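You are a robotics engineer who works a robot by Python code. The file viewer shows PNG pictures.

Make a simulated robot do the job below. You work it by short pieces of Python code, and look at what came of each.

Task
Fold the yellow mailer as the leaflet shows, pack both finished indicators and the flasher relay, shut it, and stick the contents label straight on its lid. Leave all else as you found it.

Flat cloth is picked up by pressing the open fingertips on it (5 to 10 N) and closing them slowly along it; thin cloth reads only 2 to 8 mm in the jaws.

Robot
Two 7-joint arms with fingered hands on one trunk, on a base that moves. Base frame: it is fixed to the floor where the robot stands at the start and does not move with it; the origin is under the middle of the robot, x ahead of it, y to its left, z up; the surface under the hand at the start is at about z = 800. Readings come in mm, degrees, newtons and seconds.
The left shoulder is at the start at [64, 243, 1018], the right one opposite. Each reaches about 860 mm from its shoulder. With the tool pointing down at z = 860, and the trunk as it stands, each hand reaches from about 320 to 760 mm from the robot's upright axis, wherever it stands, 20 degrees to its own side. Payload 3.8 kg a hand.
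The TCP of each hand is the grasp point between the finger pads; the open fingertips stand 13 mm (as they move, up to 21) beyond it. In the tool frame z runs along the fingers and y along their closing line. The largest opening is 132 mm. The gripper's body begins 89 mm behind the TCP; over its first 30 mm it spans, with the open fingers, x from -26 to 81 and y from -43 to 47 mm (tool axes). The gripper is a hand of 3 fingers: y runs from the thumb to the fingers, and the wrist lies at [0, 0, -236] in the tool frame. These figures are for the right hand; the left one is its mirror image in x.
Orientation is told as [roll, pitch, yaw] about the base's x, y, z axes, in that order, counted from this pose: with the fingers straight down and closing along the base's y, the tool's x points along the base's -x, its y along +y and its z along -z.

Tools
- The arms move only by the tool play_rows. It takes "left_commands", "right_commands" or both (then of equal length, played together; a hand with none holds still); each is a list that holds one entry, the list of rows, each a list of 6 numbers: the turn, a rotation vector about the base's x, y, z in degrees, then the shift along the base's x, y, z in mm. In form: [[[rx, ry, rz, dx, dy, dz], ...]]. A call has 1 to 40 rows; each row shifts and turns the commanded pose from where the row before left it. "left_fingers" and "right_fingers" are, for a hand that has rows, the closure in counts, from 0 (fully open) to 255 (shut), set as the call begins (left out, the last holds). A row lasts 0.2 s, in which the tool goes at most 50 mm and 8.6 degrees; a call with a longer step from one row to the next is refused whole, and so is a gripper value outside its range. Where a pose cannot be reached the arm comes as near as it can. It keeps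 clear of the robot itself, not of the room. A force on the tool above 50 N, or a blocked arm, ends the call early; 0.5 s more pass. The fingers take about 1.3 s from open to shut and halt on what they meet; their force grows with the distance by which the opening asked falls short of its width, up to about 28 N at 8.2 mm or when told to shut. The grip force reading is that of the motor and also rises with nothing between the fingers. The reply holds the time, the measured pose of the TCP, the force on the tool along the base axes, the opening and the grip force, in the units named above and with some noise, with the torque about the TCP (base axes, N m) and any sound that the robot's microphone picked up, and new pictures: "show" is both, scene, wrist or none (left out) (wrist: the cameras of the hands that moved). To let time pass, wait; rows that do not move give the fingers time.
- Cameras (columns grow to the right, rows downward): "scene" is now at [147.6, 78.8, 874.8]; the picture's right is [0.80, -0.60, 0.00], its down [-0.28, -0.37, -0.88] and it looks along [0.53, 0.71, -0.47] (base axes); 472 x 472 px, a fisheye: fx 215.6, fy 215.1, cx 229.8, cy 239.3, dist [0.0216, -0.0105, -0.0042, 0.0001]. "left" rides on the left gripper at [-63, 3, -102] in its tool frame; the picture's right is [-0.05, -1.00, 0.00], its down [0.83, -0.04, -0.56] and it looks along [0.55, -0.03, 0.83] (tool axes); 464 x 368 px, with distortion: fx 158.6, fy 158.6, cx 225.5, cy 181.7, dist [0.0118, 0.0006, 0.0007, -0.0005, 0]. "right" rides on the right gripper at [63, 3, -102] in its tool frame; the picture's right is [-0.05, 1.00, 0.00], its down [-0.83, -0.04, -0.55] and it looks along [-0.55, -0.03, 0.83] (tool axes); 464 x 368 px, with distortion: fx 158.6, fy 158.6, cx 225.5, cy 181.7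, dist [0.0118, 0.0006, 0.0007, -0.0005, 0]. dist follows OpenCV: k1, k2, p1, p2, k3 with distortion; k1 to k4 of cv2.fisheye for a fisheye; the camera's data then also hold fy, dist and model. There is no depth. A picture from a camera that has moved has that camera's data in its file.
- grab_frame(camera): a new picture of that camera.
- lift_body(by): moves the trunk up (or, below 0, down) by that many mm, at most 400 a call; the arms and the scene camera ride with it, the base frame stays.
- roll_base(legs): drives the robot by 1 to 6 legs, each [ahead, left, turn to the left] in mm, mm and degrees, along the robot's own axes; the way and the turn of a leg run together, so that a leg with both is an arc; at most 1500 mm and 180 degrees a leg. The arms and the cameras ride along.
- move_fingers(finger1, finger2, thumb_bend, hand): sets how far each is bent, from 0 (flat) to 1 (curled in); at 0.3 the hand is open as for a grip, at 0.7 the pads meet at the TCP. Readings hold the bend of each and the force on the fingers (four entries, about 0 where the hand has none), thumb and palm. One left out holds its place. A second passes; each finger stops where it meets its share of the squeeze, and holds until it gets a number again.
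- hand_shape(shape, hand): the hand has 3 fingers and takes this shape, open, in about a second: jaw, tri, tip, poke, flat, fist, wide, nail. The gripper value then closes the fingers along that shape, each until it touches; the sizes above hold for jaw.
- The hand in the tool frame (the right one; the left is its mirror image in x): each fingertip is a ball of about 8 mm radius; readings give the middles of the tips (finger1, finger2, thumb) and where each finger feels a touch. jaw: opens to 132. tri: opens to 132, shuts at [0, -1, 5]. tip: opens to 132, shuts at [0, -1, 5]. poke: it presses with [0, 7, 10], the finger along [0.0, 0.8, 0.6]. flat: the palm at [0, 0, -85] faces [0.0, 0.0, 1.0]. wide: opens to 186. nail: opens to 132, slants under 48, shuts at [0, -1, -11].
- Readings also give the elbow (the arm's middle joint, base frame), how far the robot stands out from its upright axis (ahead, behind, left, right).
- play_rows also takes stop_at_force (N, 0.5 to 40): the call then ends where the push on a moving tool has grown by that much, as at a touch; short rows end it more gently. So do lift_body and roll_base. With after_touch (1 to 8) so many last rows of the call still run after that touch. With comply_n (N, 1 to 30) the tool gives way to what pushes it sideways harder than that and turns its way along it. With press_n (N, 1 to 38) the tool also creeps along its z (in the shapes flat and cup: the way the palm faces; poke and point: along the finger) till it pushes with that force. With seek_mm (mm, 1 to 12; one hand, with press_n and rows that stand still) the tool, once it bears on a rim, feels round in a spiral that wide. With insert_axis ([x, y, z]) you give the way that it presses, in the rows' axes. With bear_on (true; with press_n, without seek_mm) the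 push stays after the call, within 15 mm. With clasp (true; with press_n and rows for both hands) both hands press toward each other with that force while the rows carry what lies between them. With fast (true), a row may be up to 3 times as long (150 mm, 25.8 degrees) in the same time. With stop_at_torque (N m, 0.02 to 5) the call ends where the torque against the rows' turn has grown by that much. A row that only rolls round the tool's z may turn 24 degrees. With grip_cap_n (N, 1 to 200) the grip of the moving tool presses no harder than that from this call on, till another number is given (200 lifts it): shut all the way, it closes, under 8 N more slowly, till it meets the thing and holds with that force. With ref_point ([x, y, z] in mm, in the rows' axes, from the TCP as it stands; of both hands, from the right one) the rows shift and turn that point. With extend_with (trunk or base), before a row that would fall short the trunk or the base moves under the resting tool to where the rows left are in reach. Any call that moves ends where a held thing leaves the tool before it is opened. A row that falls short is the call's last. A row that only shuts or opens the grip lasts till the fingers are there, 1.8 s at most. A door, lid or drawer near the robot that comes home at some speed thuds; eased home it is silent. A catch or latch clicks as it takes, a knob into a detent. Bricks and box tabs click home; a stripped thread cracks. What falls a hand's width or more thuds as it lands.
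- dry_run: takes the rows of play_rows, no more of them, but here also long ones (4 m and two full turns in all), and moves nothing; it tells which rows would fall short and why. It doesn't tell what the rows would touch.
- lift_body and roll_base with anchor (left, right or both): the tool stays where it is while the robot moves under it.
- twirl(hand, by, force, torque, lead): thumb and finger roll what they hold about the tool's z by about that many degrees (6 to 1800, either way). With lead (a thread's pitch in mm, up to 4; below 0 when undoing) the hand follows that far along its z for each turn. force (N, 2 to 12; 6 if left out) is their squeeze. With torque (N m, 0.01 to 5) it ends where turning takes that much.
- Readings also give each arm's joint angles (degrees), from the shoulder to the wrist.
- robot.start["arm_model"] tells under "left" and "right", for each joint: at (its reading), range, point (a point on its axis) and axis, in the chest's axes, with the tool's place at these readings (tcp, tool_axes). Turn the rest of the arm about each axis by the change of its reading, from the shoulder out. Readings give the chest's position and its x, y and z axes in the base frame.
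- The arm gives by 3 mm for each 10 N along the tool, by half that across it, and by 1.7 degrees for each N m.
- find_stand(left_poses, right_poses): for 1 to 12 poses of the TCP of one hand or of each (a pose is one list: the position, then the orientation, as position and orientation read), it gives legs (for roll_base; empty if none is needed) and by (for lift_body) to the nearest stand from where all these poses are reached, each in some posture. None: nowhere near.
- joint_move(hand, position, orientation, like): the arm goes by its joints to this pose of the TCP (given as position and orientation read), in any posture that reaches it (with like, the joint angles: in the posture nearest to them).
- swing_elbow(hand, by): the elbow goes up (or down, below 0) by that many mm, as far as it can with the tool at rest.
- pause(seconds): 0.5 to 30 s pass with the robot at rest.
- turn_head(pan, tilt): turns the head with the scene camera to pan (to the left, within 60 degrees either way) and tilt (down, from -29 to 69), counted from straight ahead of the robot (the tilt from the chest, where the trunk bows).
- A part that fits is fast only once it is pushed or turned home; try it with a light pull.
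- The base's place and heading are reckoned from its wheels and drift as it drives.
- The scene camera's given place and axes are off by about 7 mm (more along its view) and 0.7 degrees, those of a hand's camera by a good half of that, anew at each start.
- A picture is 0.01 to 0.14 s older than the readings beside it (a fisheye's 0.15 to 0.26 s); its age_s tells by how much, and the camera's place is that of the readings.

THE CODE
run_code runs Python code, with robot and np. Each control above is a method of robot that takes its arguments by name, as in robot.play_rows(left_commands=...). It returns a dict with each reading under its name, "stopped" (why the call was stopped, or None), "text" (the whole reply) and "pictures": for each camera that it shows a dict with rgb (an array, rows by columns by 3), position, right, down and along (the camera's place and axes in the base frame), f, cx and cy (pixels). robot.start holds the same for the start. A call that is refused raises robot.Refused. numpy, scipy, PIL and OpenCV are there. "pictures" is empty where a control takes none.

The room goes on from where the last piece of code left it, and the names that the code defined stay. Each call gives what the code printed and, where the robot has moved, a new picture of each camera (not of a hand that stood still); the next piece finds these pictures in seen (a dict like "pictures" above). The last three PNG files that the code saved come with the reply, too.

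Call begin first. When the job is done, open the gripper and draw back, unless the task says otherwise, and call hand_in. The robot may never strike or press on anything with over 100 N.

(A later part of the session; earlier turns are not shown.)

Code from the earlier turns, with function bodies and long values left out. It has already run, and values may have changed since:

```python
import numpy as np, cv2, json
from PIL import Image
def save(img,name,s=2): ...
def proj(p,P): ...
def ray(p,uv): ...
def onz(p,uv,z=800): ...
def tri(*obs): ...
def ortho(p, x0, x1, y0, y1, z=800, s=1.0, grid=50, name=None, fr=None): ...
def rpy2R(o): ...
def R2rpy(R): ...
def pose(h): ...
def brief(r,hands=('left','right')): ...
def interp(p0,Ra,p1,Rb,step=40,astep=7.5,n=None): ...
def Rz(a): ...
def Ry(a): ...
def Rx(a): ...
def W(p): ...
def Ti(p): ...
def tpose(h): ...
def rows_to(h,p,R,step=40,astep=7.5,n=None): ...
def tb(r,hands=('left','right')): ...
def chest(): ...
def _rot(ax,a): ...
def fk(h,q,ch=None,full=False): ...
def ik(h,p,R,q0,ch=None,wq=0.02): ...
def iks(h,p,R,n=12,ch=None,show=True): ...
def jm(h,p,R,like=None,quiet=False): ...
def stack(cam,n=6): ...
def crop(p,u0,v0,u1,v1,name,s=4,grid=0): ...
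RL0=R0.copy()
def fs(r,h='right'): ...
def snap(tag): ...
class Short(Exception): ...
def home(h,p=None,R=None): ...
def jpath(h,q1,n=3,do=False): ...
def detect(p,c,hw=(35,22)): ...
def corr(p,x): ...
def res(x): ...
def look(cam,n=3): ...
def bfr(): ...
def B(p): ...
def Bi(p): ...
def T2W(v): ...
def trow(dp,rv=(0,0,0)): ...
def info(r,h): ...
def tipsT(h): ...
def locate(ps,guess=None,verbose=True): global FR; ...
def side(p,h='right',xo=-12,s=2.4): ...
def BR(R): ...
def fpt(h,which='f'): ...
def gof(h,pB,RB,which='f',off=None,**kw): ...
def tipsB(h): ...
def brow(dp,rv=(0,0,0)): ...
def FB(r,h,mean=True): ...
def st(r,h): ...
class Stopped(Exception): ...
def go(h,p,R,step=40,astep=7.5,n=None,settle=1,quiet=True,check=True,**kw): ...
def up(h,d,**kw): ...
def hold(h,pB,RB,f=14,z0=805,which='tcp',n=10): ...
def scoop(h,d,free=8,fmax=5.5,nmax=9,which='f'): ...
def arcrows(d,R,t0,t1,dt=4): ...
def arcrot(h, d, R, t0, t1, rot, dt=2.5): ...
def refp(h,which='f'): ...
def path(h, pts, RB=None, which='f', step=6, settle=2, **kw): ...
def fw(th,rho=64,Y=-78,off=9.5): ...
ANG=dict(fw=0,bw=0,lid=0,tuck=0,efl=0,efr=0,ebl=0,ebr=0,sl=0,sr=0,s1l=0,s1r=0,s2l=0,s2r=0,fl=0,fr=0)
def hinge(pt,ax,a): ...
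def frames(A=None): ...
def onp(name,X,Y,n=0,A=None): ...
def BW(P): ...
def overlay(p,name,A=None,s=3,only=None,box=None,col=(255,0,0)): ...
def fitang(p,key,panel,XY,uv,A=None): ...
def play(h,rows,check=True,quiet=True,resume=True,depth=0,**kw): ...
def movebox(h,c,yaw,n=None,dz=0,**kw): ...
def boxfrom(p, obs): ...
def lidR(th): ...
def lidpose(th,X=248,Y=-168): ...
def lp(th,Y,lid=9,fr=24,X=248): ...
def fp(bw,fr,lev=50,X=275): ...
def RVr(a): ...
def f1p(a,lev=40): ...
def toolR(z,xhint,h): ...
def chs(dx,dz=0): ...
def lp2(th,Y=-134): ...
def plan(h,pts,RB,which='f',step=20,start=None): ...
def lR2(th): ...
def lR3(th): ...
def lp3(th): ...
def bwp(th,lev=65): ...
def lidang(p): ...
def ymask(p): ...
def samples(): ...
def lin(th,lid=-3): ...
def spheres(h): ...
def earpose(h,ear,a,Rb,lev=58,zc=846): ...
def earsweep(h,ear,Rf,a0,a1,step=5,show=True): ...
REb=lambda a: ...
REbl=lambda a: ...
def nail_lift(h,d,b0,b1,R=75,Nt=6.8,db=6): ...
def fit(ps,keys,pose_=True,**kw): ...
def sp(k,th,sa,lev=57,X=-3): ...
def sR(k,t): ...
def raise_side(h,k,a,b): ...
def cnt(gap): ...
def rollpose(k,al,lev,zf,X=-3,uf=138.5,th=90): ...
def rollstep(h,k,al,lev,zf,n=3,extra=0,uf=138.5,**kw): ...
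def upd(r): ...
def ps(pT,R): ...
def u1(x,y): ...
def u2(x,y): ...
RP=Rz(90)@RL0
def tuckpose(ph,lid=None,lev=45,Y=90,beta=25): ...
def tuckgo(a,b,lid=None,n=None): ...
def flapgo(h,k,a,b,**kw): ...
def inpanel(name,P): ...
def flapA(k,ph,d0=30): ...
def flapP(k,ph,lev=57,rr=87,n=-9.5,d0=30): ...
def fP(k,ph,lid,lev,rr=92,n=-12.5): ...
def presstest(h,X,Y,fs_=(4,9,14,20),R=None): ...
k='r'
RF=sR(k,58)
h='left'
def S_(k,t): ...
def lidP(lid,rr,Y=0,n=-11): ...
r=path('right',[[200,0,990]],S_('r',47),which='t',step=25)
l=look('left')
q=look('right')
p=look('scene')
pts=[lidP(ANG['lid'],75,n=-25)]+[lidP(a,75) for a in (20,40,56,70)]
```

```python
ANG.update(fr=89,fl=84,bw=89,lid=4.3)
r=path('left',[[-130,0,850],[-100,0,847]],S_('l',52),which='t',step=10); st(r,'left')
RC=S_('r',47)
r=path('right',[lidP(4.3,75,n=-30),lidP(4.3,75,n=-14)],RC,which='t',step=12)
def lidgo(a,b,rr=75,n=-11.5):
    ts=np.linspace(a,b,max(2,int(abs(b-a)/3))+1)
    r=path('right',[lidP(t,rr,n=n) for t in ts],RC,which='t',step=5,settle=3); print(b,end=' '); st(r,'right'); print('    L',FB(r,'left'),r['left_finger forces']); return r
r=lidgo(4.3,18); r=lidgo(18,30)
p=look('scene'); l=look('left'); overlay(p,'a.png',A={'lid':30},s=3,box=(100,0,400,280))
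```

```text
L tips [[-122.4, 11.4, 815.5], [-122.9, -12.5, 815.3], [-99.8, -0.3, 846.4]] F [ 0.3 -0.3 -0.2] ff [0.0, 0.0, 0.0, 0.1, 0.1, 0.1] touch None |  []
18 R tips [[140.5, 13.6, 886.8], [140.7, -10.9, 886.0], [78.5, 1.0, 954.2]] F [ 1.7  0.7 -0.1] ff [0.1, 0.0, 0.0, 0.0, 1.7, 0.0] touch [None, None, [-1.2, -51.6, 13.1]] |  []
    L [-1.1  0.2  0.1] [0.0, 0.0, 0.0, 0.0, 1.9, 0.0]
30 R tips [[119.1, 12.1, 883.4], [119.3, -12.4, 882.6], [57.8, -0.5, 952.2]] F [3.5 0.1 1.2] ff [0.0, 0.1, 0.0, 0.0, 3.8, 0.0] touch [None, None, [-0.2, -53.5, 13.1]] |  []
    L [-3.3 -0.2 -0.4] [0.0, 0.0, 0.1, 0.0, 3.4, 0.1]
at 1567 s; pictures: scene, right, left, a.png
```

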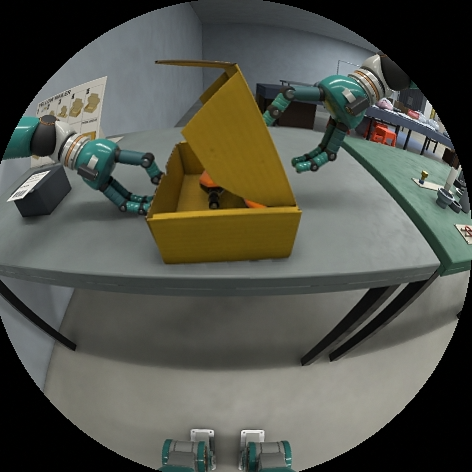

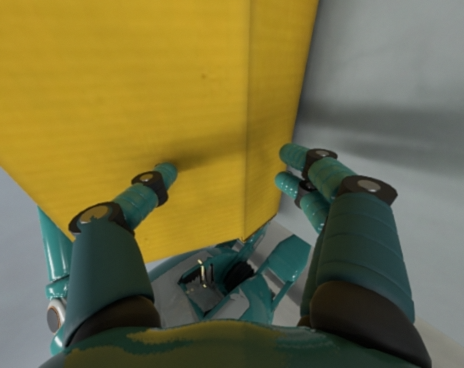

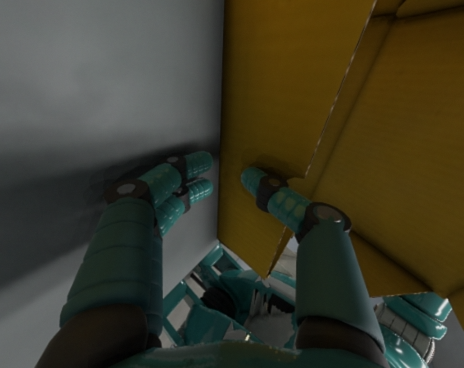

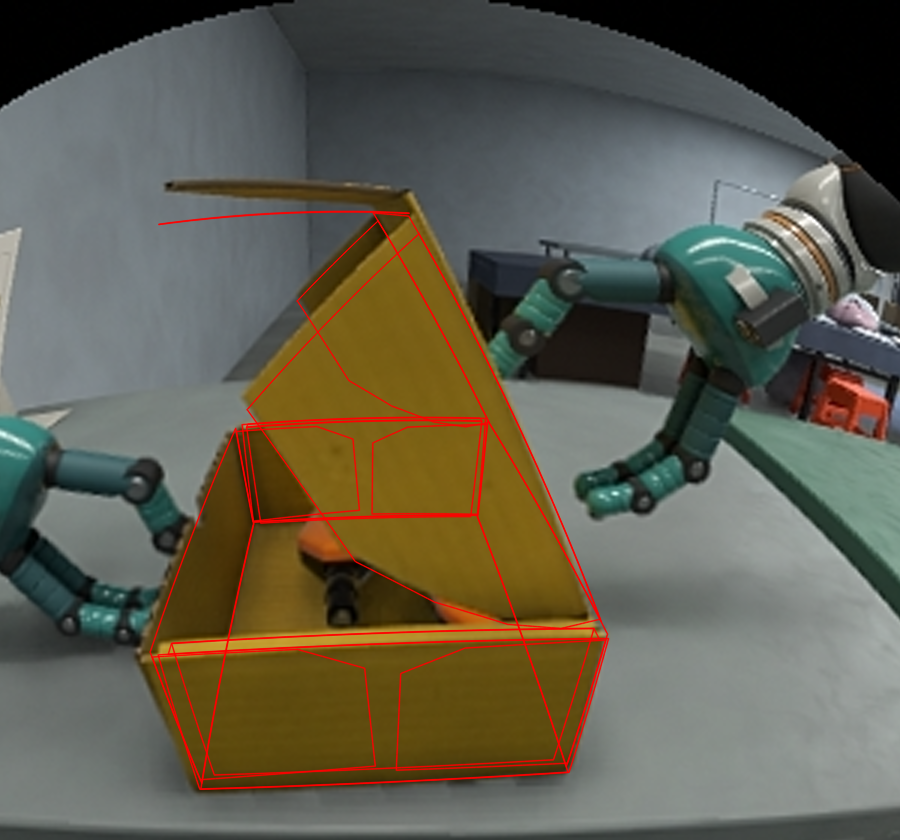

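```python
r=path('right',[lidP(31,71,n=-11.5),lidP(33,68,n=-11.5)],RC,which='t',step=3,settle=3); st(r,'right')
r=path('right',[lidP(t,68-(t-33)*0.2,n=-11.5) for t in (36,39,42,45)],RC,which='t',step=5,settle=3); st(r,'right'); print(FB(r,'left'))
p=look('scene'); l=look('left'); ANG.update(lid=45); fit([p],['lid','tuck'],pose_=True); overlay(p,'a.png',s=3,box=(100,0,400,280)); overlay(l,'b.png',s=2)
```

```text
R tips [[122.0, 13.7, 875.8], [122.3, -10.8, 875.0], [59.0, 1.0, 945.5]] F [ 6.2 -1.3  6. ] ff [0.0, 0.0, 0.1, 0.0, 7.7, 0.0] touch [None, None, [0.3, -54.7, 13.1]] |  []
R tips [[110.9, 11.1, 864.6], [111.1, -13.4, 864.0], [48.1, -1.2, 930.8]] F [ 2.9 -0.4  3.2] ff [0.0, 0.0, 0.0, 0.0, 4.0, 0.0] touch [None, None, [1.2, -51.1, 14.6]] |  []
[-5.1 -0.4 -0.3]
fit [473.5  -7.  -86.2] {'lid': 39.5, 'tuck': 56.7} n 301 med 0.47
at 1570 s; pictures: scene, right, a.png, b.png
```

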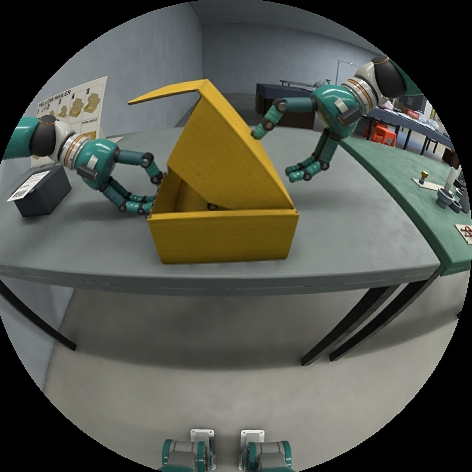

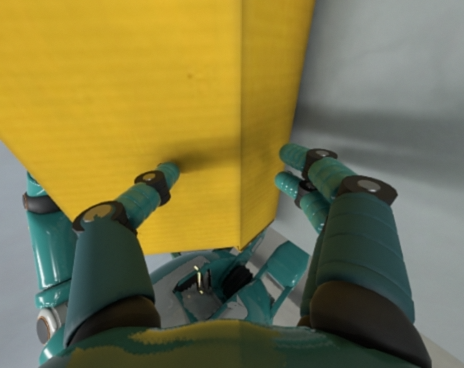

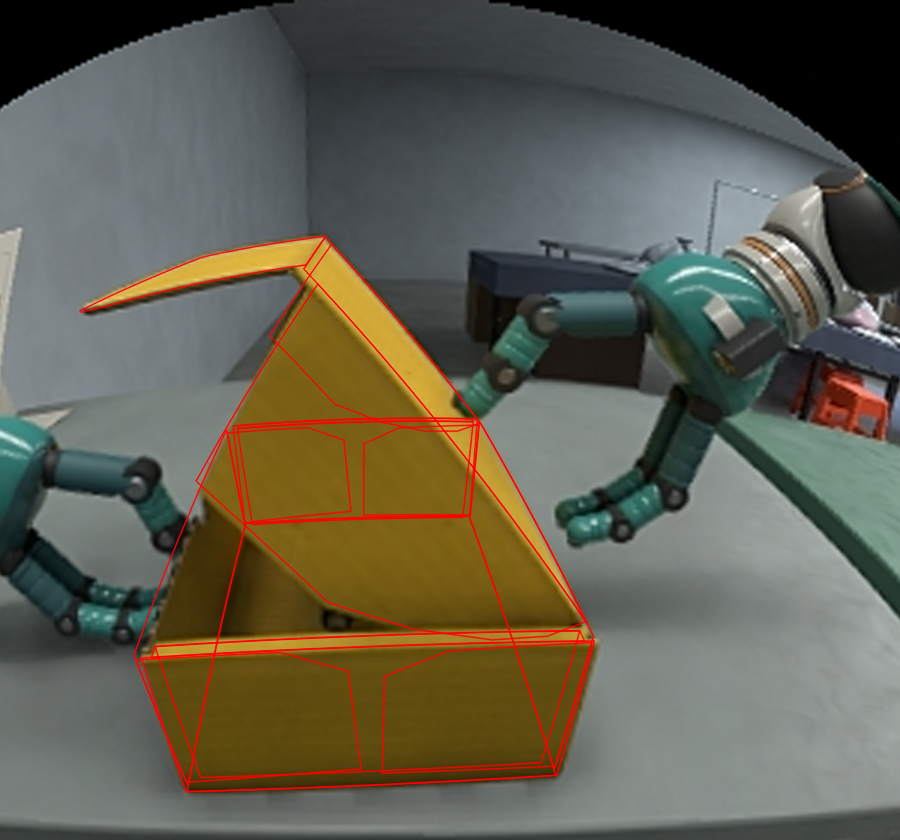

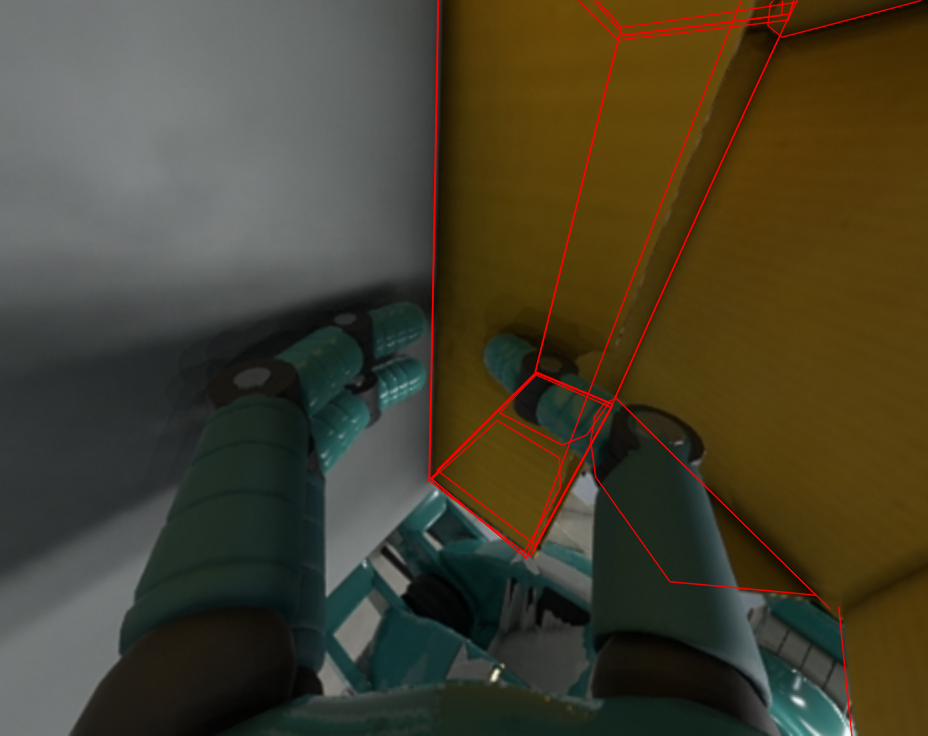

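```python
t_=tipsB('left')[2]; print(t_)
r=path('left',[t_+[-1.5,0,0]],Rz(28)@S_('l',52),which='t',step=10); st(r,'left'); st(r,'right')
l=look('left'); Image.fromarray(cv2.resize(np.clip(l['rgb'][0:200,200:464]*1.8,0,255).astype(np.uint8),None,fx=4,fy=4,interpolation=cv2.INTER_CUBIC)).save('a.png')
overlay(l,'b.png',s=4,only=['fl','sl','s2l','lid','bw'],box=(200,0,464,200))
```

```text
[-9.720e+01  4.000e-01  8.464e+02]
L tips [[-121.7, 1.3, 814.7], [-110.7, -19.9, 814.5], [-95.7, 2.2, 846.8]] F [-3.9 -0.9 -0.1] ff [0.0, 0.0, 0.2, 0.0, 3.4, 0.0] touch [None, None, [5.5, -23.2, 13.3]] |  []
R tips [[118.9, 12.7, 863.7], [119.1, -11.8, 863.0], [55.8, 0.8, 931.4]] F [3.8 0.3 1. ] ff [0.0, 0.1, 0.0, 0.0, 3.9, 0.0] touch [None, None, [4.3, -52.5, 12.5]] |  []
at 1572 s; pictures: scene, left, a.png, b.png
```

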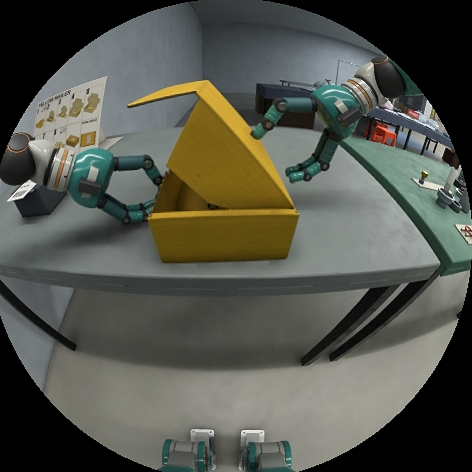

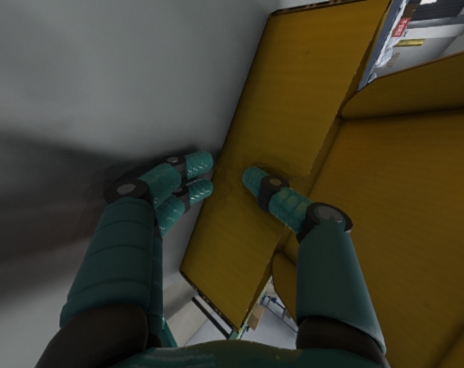

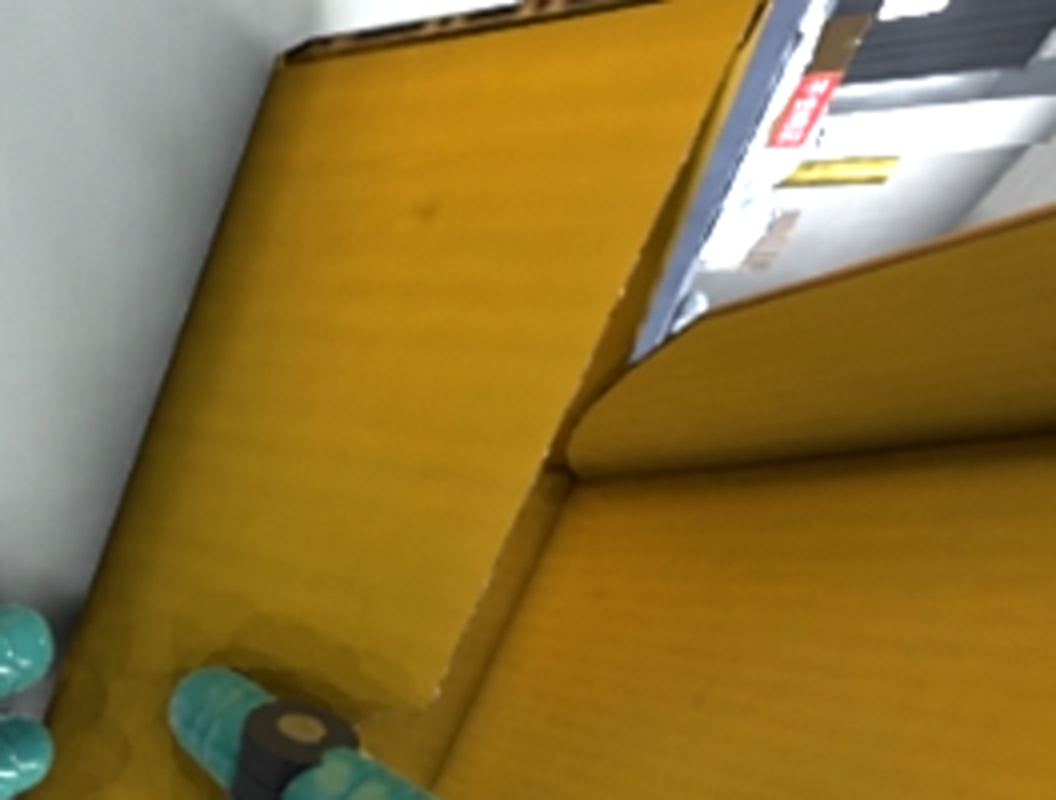

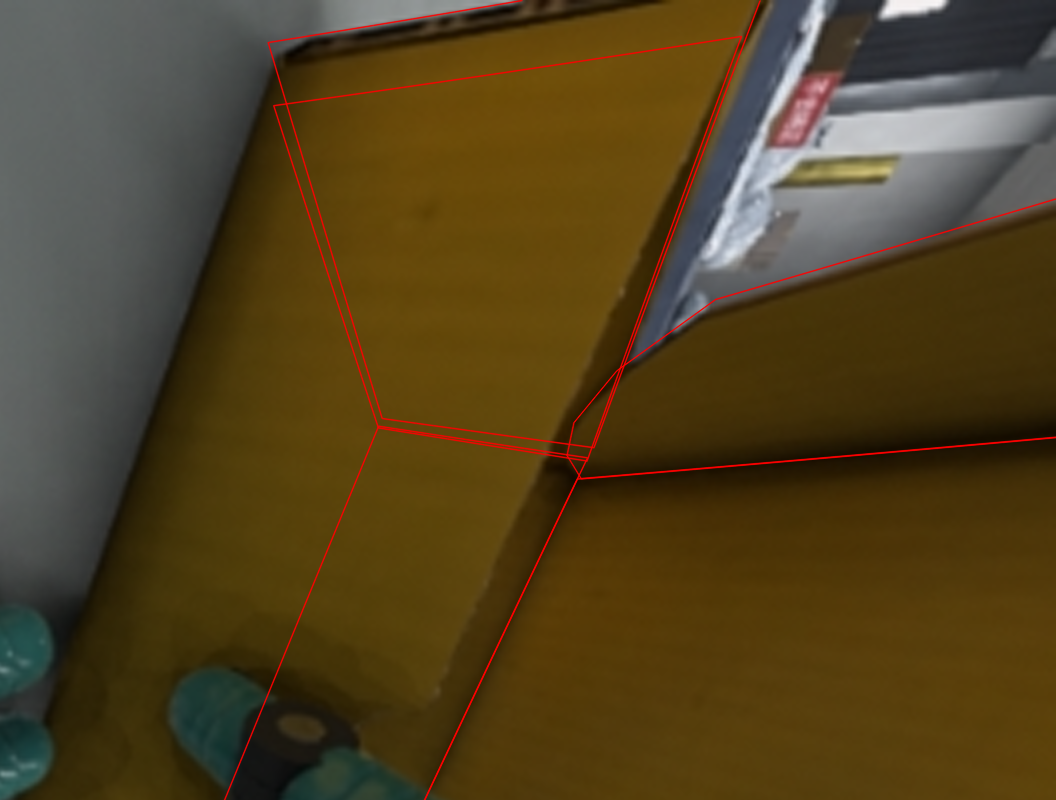

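```python
r=path('left',[[-98.5,0,846]],S_('l',52),which='t',step=10)
ANG.update(bw=90.5,fw=90,lid=38)
p=look('scene'); l=look('left'); q=look('right'); fit([p,l,q],['lid','tuck','bw','fw'],pose_=True); print(inpanel('lid',tipsB('right')[2]))
a0=ANG['lid']; a1=146.5-ANG['bw']
r=path('right',[lidP(t,rr,n=-12) for t,rr in zip(np.linspace(a0+2,a1,6),np.linspace(63,73,6))],RC,which='t',step=5,settle=3); st(r,'right'); print(FB(r,'left'))
p=look('scene'); q=look('right'); ANG.update(lid=a1); fit([p,q],['lid','tuck'],pose_=True); overlay(p,'a.png',s=3,box=(100,0,400,280)); print(tipsB('right'))
```

```text
fit [473.7  -8.2 -86.7] {'lid': 37.9, 'tuck': 56.8, 'bw': 91.0, 'fw': 89.4} n 487 med 0.45
[222.78672241   0.9         -9.22652672]
R tips [[93.2, 13.5, 861.5], [93.6, -11.0, 860.7], [29.7, 0.4, 929.9]] F [3.2 0.3 1.4] ff [0.0, 0.1, 0.0, 0.1, 3.8, 0.0] touch [None, None, [1.7, -52.1, 12.4]] |  []
[-3.4  0.1  0.2]
fit [473.6  -2.8 -86.7] {'lid': 51.0, 'tuck': 56.2} n 342 med 0.32
[[ 9.860e+01  1.320e+01  8.615e+02]
 [ 9.900e+01 -1.130e+01  8.607e+02]
 [ 3.510e+01  2.000e-01  9.299e+02]]
at 1576 s; pictures: scene, right, left, a.png
```

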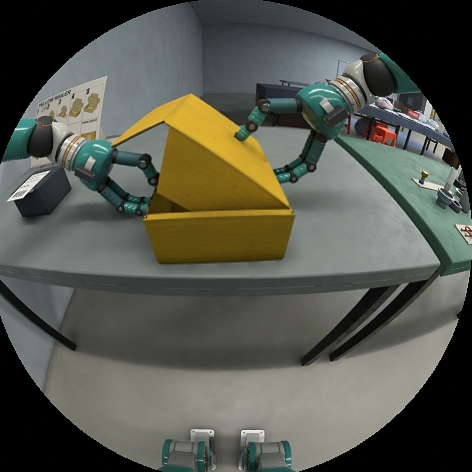

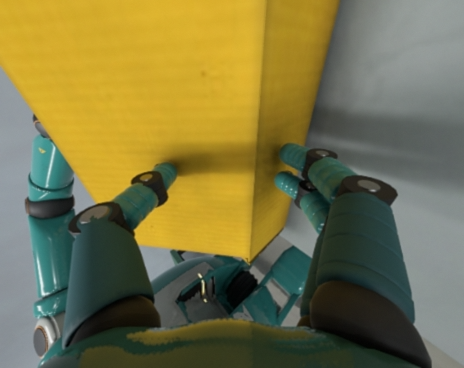

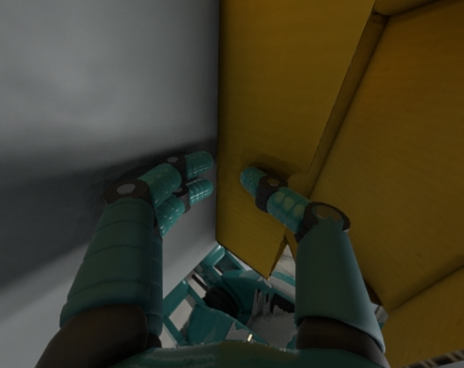

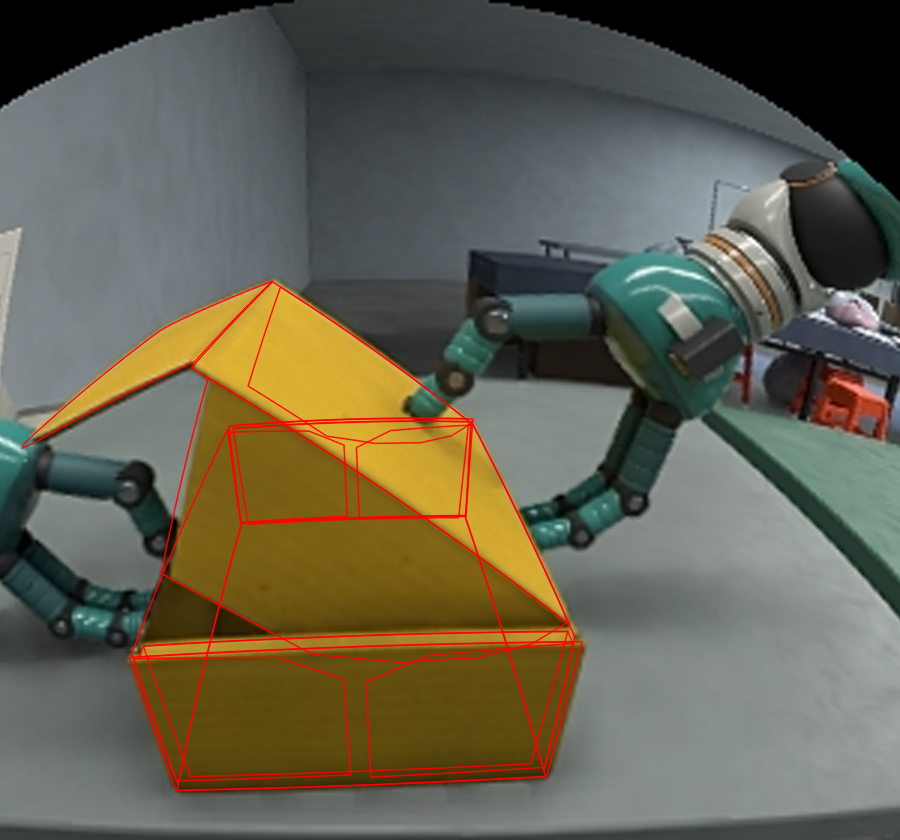

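```python
r=play('right',[[0,0,0,0,0,-1.5]]*2+[[0]*6]*2); st(r,'right')
h='left'; t_=tipsB(h)[2]
r=path(h,[t_+[-4,0,0],t_+[-10,0,0]],None,which='t',step=2); st(r,'right')
r=path(h,[[-200,0,835],[-225,0,900]],S_('l',50),which='f',step=15)
r=play(h,[[0]*6]*2,left_fingers=140)
r=upd(robot.move_fingers(hand=h,thumb_bend=0)); r=upd(robot.pause(seconds=0.7)); fs(r,h)
r=path(h,[[-190,0,990]],S_('l',50),which='f',step=20)
p=look('scene'); q=look('right'); l=look('left'); fit([p,q,l],['lid','tuck','fw','bw'],pose_=True); overlay(p,'a.png',s=3,box=(100,0,400,280)); st(r,'right'); st(r,'left')
```

```text
R tips [[98.3, 13.2, 857.1], [98.7, -11.3, 856.4], [33.7, 0.8, 927.0]] F [ 2.  -0.3  2.7] ff [0.1, 0.0, 0.0, 0.0, 3.0, 0.1] touch [None, None, [1.0, -50.9, 12.2]] |  []
R tips [[97.7, 13.3, 858.0], [98.2, -11.2, 857.4], [35.4, 0.9, 926.2]] F [1.  0.5 2.8] ff [0.0, 0.1, 0.0, 0.1, 2.3, 0.0] touch [None, None, [1.2, -49.6, 11.9]] |  []
fingers [[-11.5, 36.3, 4.4], [11.6, 37.4, 5.5], [-0.1, -96.6, -8.5]] [0.52, 0.52, 0.2] [0.0, 0.0, 0.0, 0.0, 0.1, 0.0] 120.2 0.1 None
fit [473.6  -3.9 -86.6] {'lid': 54.4, 'tuck': 55.7, 'fw': 90.2, 'bw': 90.3} n 501 med 0.34
R tips [[96.5, 13.4, 857.3], [96.9, -11.1, 856.7], [34.2, 1.0, 925.5]] F [ 1.2 -0.1  2. ] ff [0.0, 0.1, 0.1, 0.1, 2.1, 0.0] touch [None, None, [1.0, -49.0, 12.6]] |  []
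L tips [[-190.3, 11.1, 990.1], [-190.2, -12.0, 988.5], [-114.2, -0.7, 1103.7]] F [ 0.1  0.  -0. ] ff [0.0, 0.1, 0.1, 0.1, 0.1, 0.1] touch None |  []
at 1586 s; pictures: scene, right, left, a.png
```

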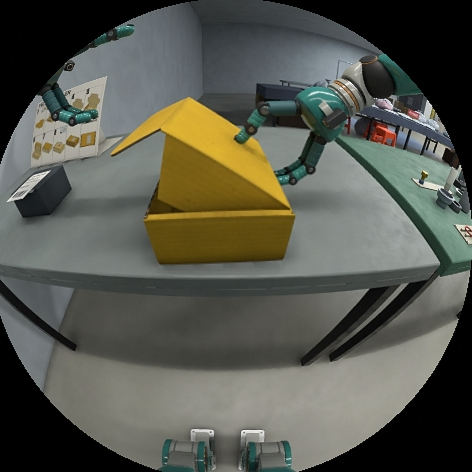

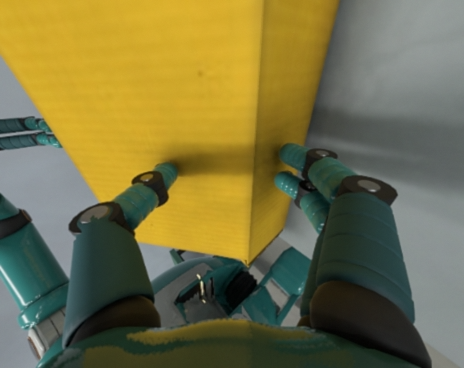

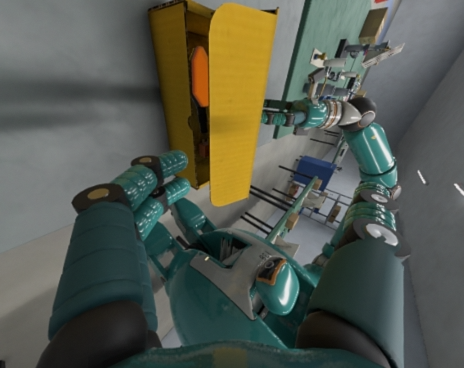

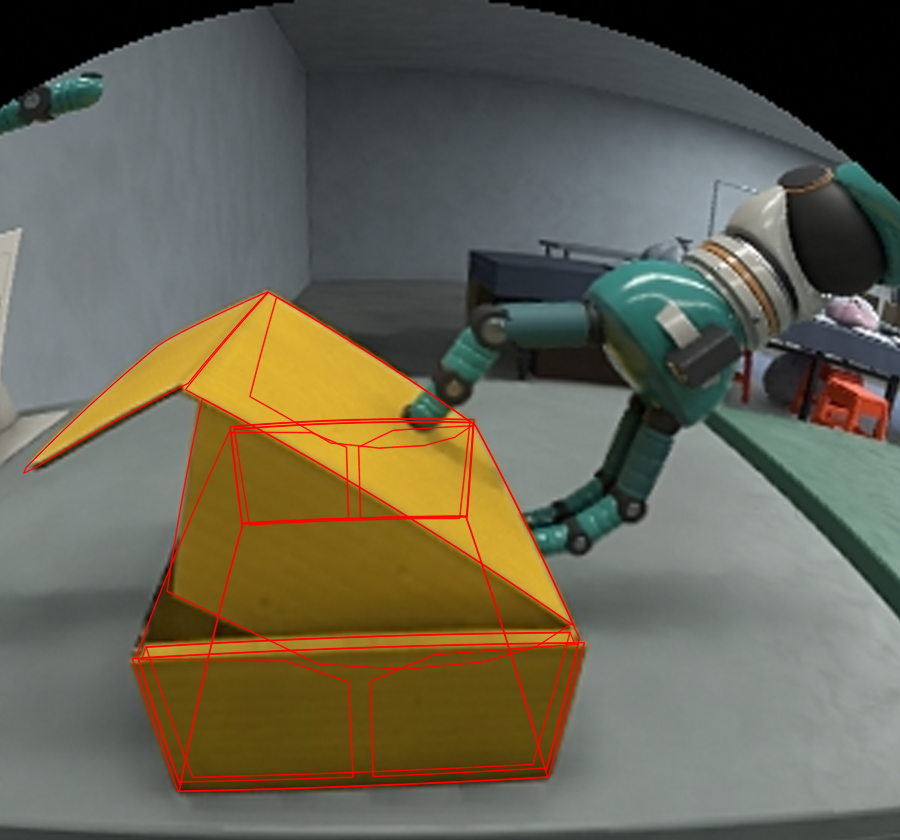

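```python
def tuckP(ph,lid=None,lev=52,n=-11.5):
    A={'tuck':ph}
    if lid is not None: A['lid']=lid
    return onp('tuck',328+lev,0,n,A)
RW=S_('l',50)
r=path(h,[tuckP(56,n=-30),tuckP(56,n=-14)],RW,which='f',step=12); st(r,h)
r=path(h,[tuckP(t) for t in (58,64,70,76)],RW,which='f',step=5,settle=3); st(r,h); st(r,'right')
r=path(h,[tuckP(t) for t in (82,87,92)],RW,which='f',step=5,settle=3); st(r,h); st(r,'right')
p=look('scene'); q=look('right'); l=look('left'); ANG.update(tuck=90); fit([p,q,l],['lid','tuck'],pose_=True); overlay(p,'a.png',s=3,box=(100,0,400,280)); print(inpanel('tuck',tipsB(h)[:2].mean(0)))
```

```text
L tips [[-105.4, 11.2, 968.5], [-105.3, -11.9, 967.0], [-30.7, -0.5, 1083.1]] F [ 0.1  0.3 -0.4] ff [0.1, 0.1, 0.0, 0.0, 0.0, 0.0] touch None |  []
L tips [[-98.4, 11.5, 952.9], [-98.4, -11.6, 951.4], [-22.8, 0.0, 1066.8]] F [-0.9  0.5  0.9] ff [0.9, 0.1, 0.0, 0.1, 0.1, 0.0] touch [[-13.2, 37.6, 15.0], None, None] |  []
R tips [[97.1, 12.3, 856.5], [97.5, -12.2, 855.9], [34.6, -0.1, 924.5]] F [0.4 0.  0.6] ff [0.0, 0.1, 0.0, 0.0, 0.3, 0.1] touch [None, None, [0.7, -44.5, 12.5]] |  []
L tips [[-89.4, 10.8, 938.8], [-88.8, -12.7, 938.1], [-13.2, 0.1, 1052.5]] F [-1.8  0.4  1.7] ff [1.4, 1.2, 0.0, 0.0, 0.1, 0.0] touch [[-9.3, 38.0, 15.0], [14.1, 38.3, 14.4], None] |  []
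R tips [[97.2, 12.3, 856.8], [97.6, -12.2, 856.1], [34.5, -0.1, 924.6]] F [ 0.7 -0.1  0.2] ff [0.3, 0.3, 0.0, 0.1, 0.1, 0.0] touch [[11.9, 40.9, 10.3], None, None] |  []
fit [474.1  -9.5 -86.8] {'lid': 57.6, 'tuck': 82.8} n 595 med 0.45
[375.0370022   -1.4        -11.52693673]
at 1592 s; pictures: scene, left, a.png
```

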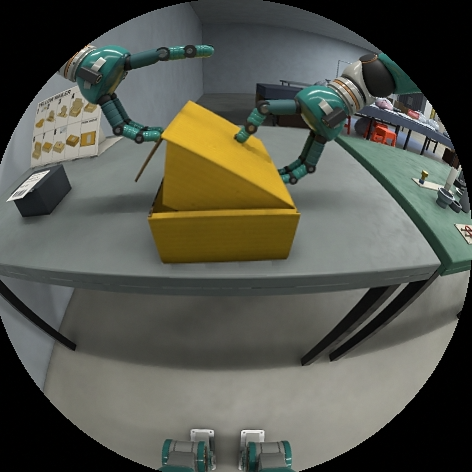

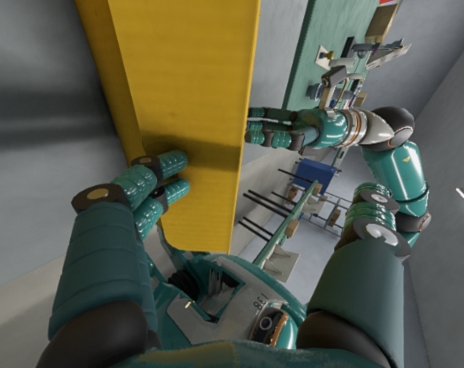

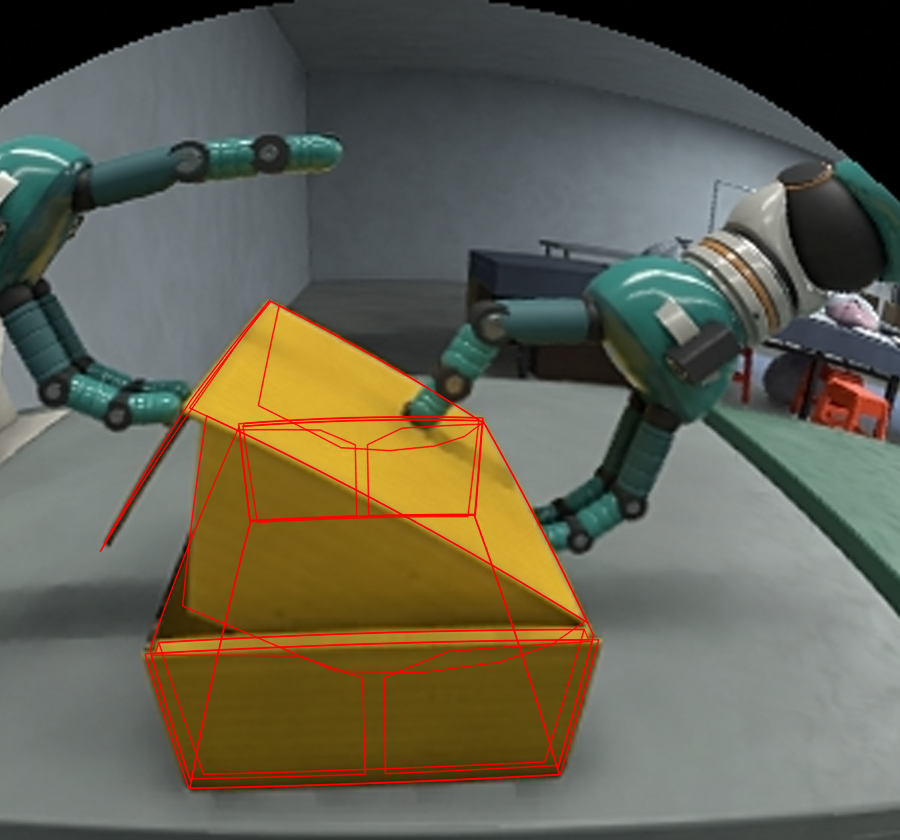

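```python
r=path(h,[tuckP(t,lid=57.3,lev=47.5) for t in (88,94,100,107)],RW,which='f',step=4,settle=3); st(r,h); st(r,'right')
p=look('scene'); q=look('right'); l=look('left'); ANG.update(tuck=105); fit([p,q,l],['lid','tuck'],pose_=True); overlay(p,'a.png',s=4,box=(120,70,330,280)); print(inpanel('tuck',tipsB(h)[:2].mean(0)), onp('tuck',401,0,-1.5))
overlay(l,'b.png',s=3,only=['tuck','fw'],box=(60,0,330,300))
```

```text
L tips [[-79.8, 12.8, 924.6], [-79.0, -11.4, 925.6], [-4.3, 0.8, 1040.7]] F [-3.6 -0.2  2.1] ff [2.0, 1.9, 0.0, 0.0, 0.1, 0.0] touch [[-10.1, 38.3, 14.4], [12.9, 39.2, 14.1], None] |  []
R tips [[92.0, 12.3, 856.9], [92.5, -12.2, 856.2], [29.2, -0.3, 924.5]] F [ 2.1 -0.3 -0.1] ff [1.3, 1.0, 0.0, 0.0, 0.0, 0.0] touch [[12.3, 41.5, 10.0], [-10.6, 42.3, 9.9], None] |  []
fit [474.5 -11.  -87. ] {'lid': 59.3, 'tuck': 103.8} n 538 med 0.44
[ 3.71069473e+02  1.00000000e-01 -1.04583539e+01] [-80.95090515   0.         893.85758374]
at 1595 s; pictures: scene, left, a.png, b.png
```

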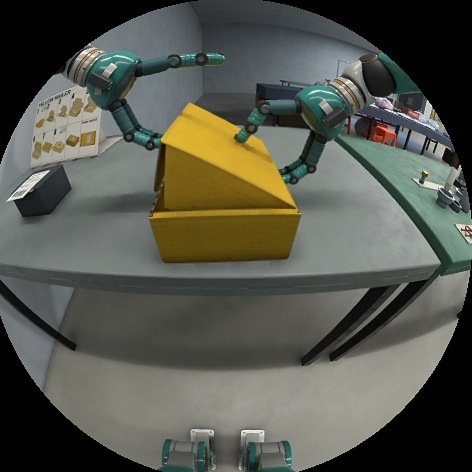

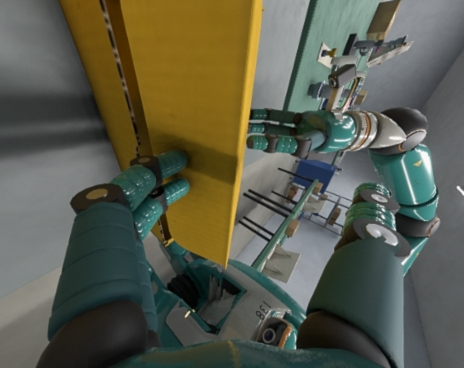

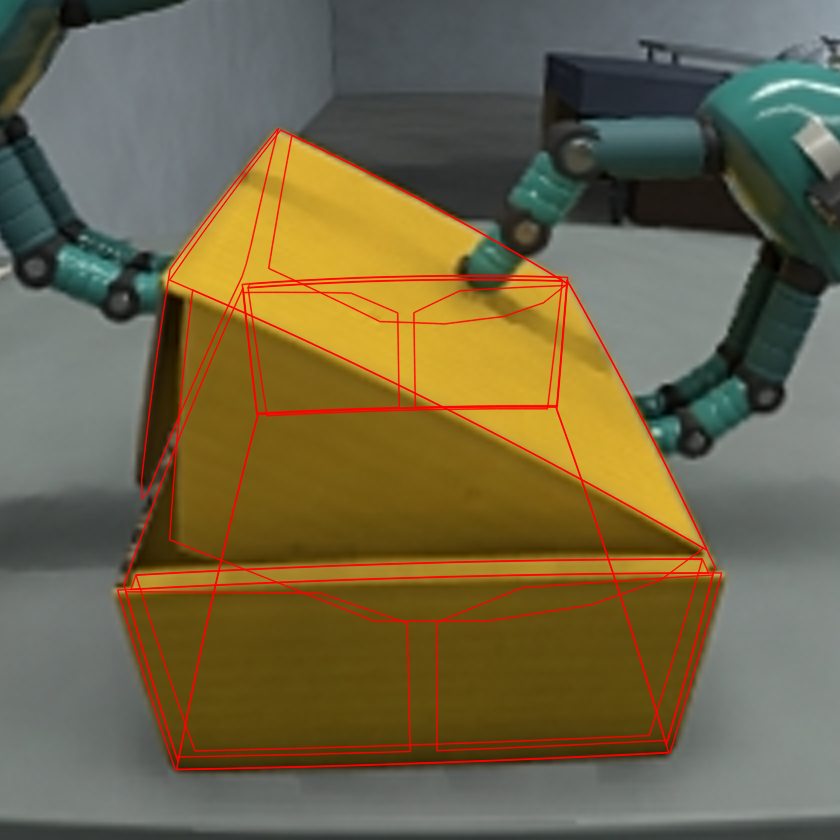

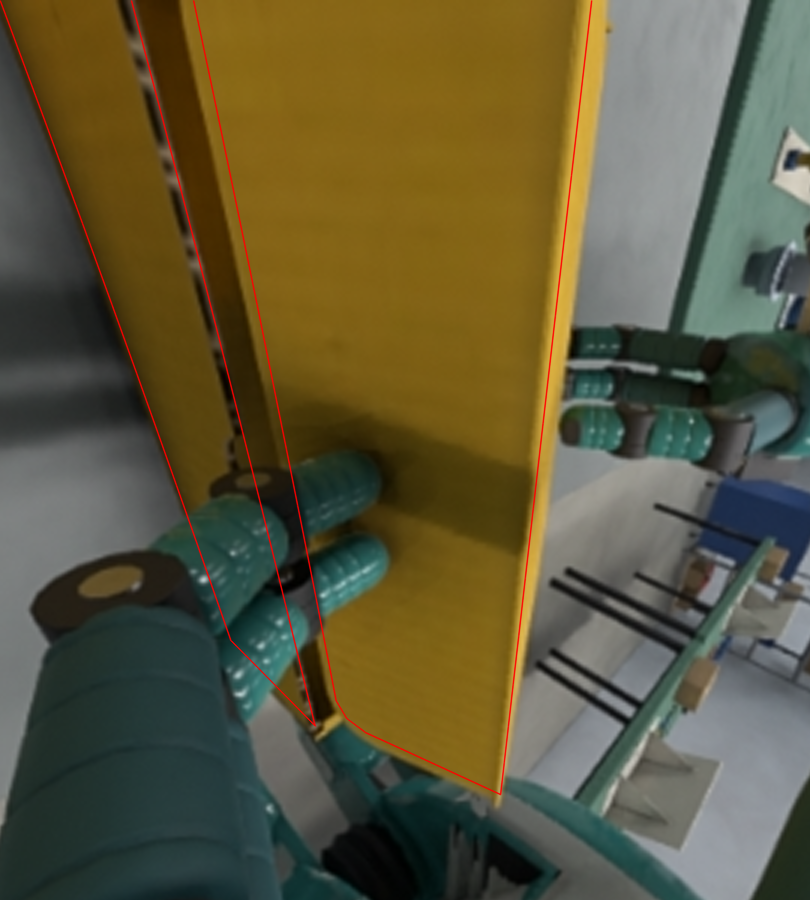

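```python
r=path(h,[tuckP(t,lid=59.3,lev=43,n=-10.5) for t in (106,110)],RW,which='f',step=3,settle=3); st(r,h)
p=look('scene'); q=look('right'); l=look('left'); ANG.update(tuck=109); fit([p,q,l],['lid','tuck'],pose_=True); print(inpanel('tuck',tipsB(h)[:2].mean(0)), onp('tuck',401,0,-1.5))
v=inpanel('tuck',tipsB(h)[:2].mean(0)); ph=ANG['tuck']; a0=ANG['lid']
P=[tuckP(ph,lid=a,lev=v[0]-328,n=v[2]) for a in np.linspace(a0,67.5,6)]
rowsL=[brow(x) for x in np.diff(P,axis=0)]+[[0]*6]*3
rowsR=[[0,0,0,0,0,-9/5]]*5+[[0]*6]*3
r=upd(robot.play_rows(left_commands=[[[float(a) for a in x] for x in rowsL]],right_commands=[[[float(a) for a in x] for x in rowsR]])); st(r,h); st(r,'right')
p=look('scene'); q=look('right'); l=look('left'); ANG.update(lid=67); fit([p,q,l],['lid'],pose_=True); overlay(p,'a.png',s=4,box=(120,70,330,280)); print(inpanel('tuck',tipsB(h)[:2].mean(0)), onp('tuck',401,0,-1.5))
Image.fromarray(cv2.resize(l['rgb'][0:300,60:330],None,fx=3,fy=3,interpolation=cv2.INTER_CUBIC)).save('b.png')
```

```text
L tips [[-77.1, 13.8, 921.1], [-76.4, -10.4, 922.0], [-1.0, 0.8, 1036.8]] F [-3.7 -1.4  1.5] ff [2.2, 1.6, 0.0, 0.0, 0.0, 0.0] touch [[-11.4, 39.8, 14.3], [11.2, 38.4, 14.1], None] |  []
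fit [474.8 -10.6 -87. ] {'lid': 59.7, 'tuck': 109.9} n 539 med 0.48
[371.20533619   1.4         -9.64355327] [-73.55925717   0.         890.78430839]
L tips [[-82.1, 11.0, 900.4], [-81.4, -13.2, 901.2], [-6.0, -2.5, 1016.0]] F [-2.9 -0.1  1.4] ff [1.4, 1.3, 0.0, 0.1, 0.0, 0.0] touch [[-12.4, 35.8, 12.8], [10.4, 36.3, 12.1], None] |  []
R tips [[91.0, 11.9, 847.3], [91.5, -12.4, 846.8], [28.2, -0.8, 915.3]] F [ 2.7 -0.1  1.9] ff [1.6, 0.9, 0.0, 0.0, 0.0, 0.1] touch [[11.6, 42.6, 9.5], [-11.1, 41.7, 10.1], None] |  []
fit [474.7 -11.  -87.2] {'lid': 67.5} n 518 med 0.3
[369.72712227  -1.2        -11.36576884] [-73.62344161   0.         869.14926664]
at 1598 s; pictures: scene, right, left, a.png, b.png
```

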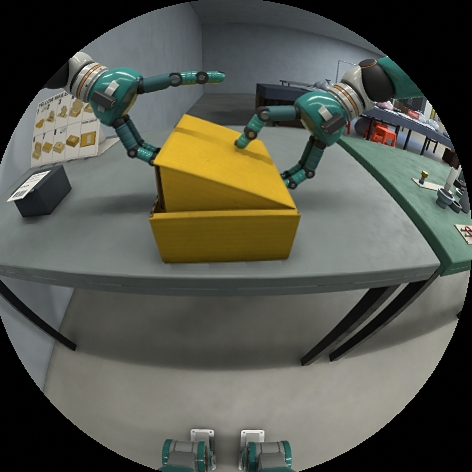

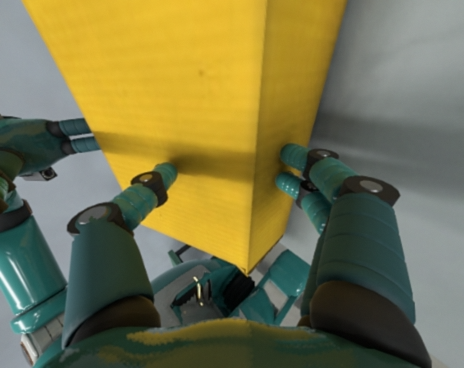

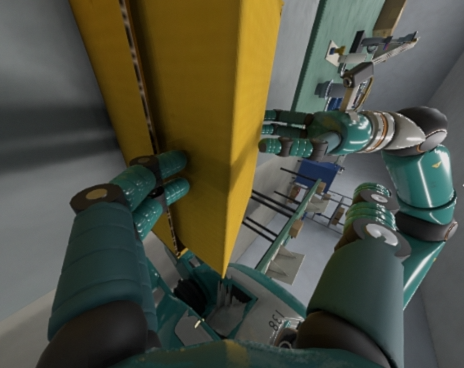

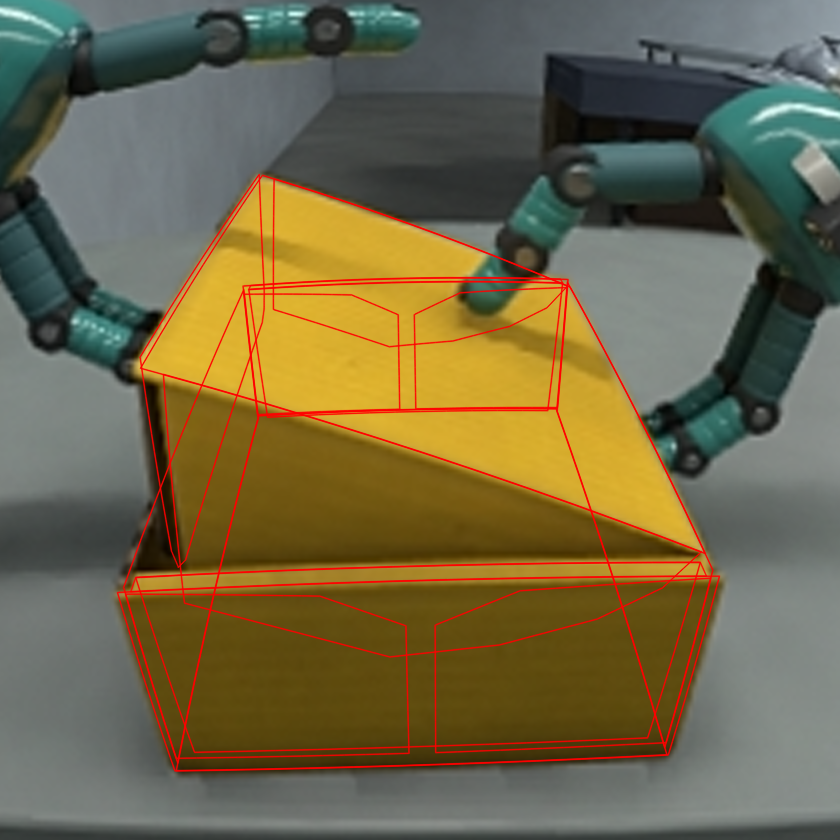

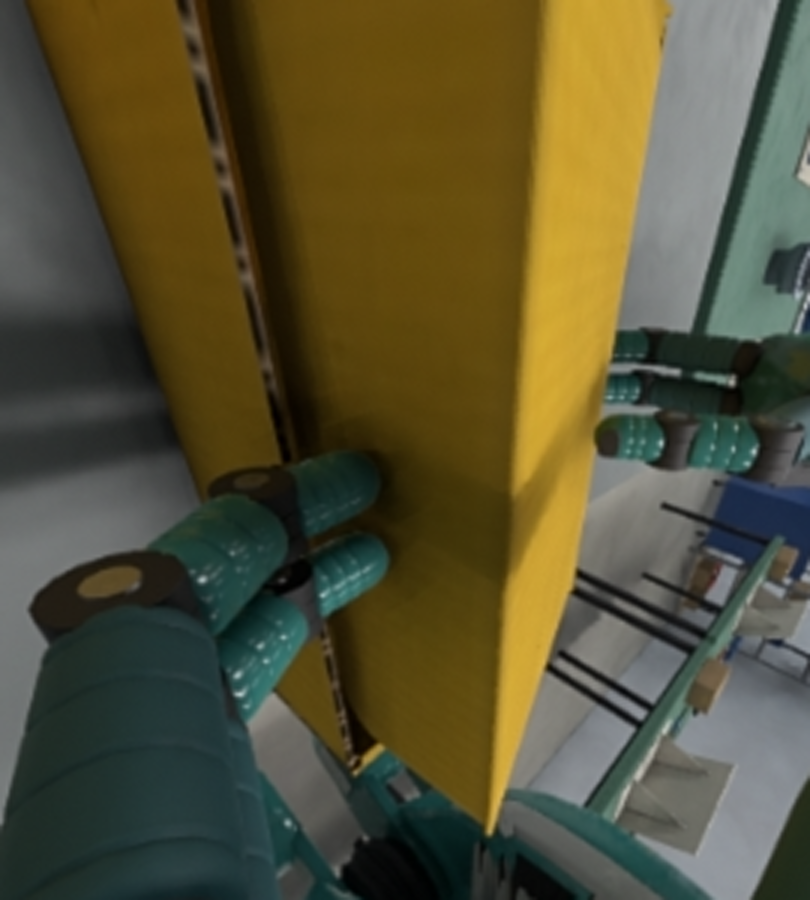

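```python
v=inpanel('tuck',tipsB(h)[:2].mean(0))
P=[tuckP(ph,lid=a,lev=v[0]-328,n=v[2]) for a in np.linspace(67.5,69.8,3)]
rowsL=[brow(x) for x in np.diff(P,axis=0)]+[[0]*6]*2
rowsR=[[0,0,0,0,0,-2.7]]*2+[[0]*6]*2
r=upd(robot.play_rows(left_commands=[[[float(a) for a in x] for x in rowsL]],right_commands=[[[float(a) for a in x] for x in rowsR]])); st(r,h); st(r,'right')
f=tipsB(h)[:2].mean(0)
r=path(h,[f+[-12,0,1],f+[-30,0,5]],RW,which='f',step=3,settle=2); st(r,h); st(r,'right')
p=look('scene'); q=look('right'); l=look('left'); ANG.update(lid=70,tuck=103); fit([p,q,l],['lid','fw'],pose_=True); overlay(p,'a.png',s=4,box=(120,70,330,280))
```

```text
L tips [[-82.8, 11.7, 893.1], [-82.0, -12.6, 893.9], [-6.7, -1.7, 1008.7]] F [-3.3  0.   1.1] ff [1.7, 1.7, 0.0, 0.0, 0.1, 0.0] touch [[-12.2, 35.3, 11.3], [11.1, 34.9, 11.6], None] |  []
R tips [[90.8, 12.3, 843.3], [91.4, -12.0, 842.7], [27.9, -0.6, 911.0]] F [ 3.3 -0.2  1.9] ff [1.8, 1.6, 0.1, 0.0, 0.0, 0.0] touch [[12.5, 42.0, 10.5], [-11.0, 41.4, 9.7], None] |  []
  (thing left tool in row 6 of 14 )
L tips [[-112.3, 11.7, 897.1], [-111.5, -12.5, 898.1], [-36.0, -0.4, 1012.7]] F [ 0.2  0.4 -0.1] ff [0.0, 0.1, 0.1, 0.0, 0.0, 0.1] touch None |  []
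R tips [[89.6, 11.1, 842.5], [89.2, -13.7, 842.1], [27.1, -1.3, 911.1]] F [0.4 0.1 0.1] ff [0.1, 0.1, 0.0, 0.0, 0.0, 0.0] touch None |  []
fit [474.4  -8.4 -87. ] {'lid': 69.9, 'fw': 90.8} n 526 med 0.38
at 1603 s; pictures: scene, right, left, a.png
```

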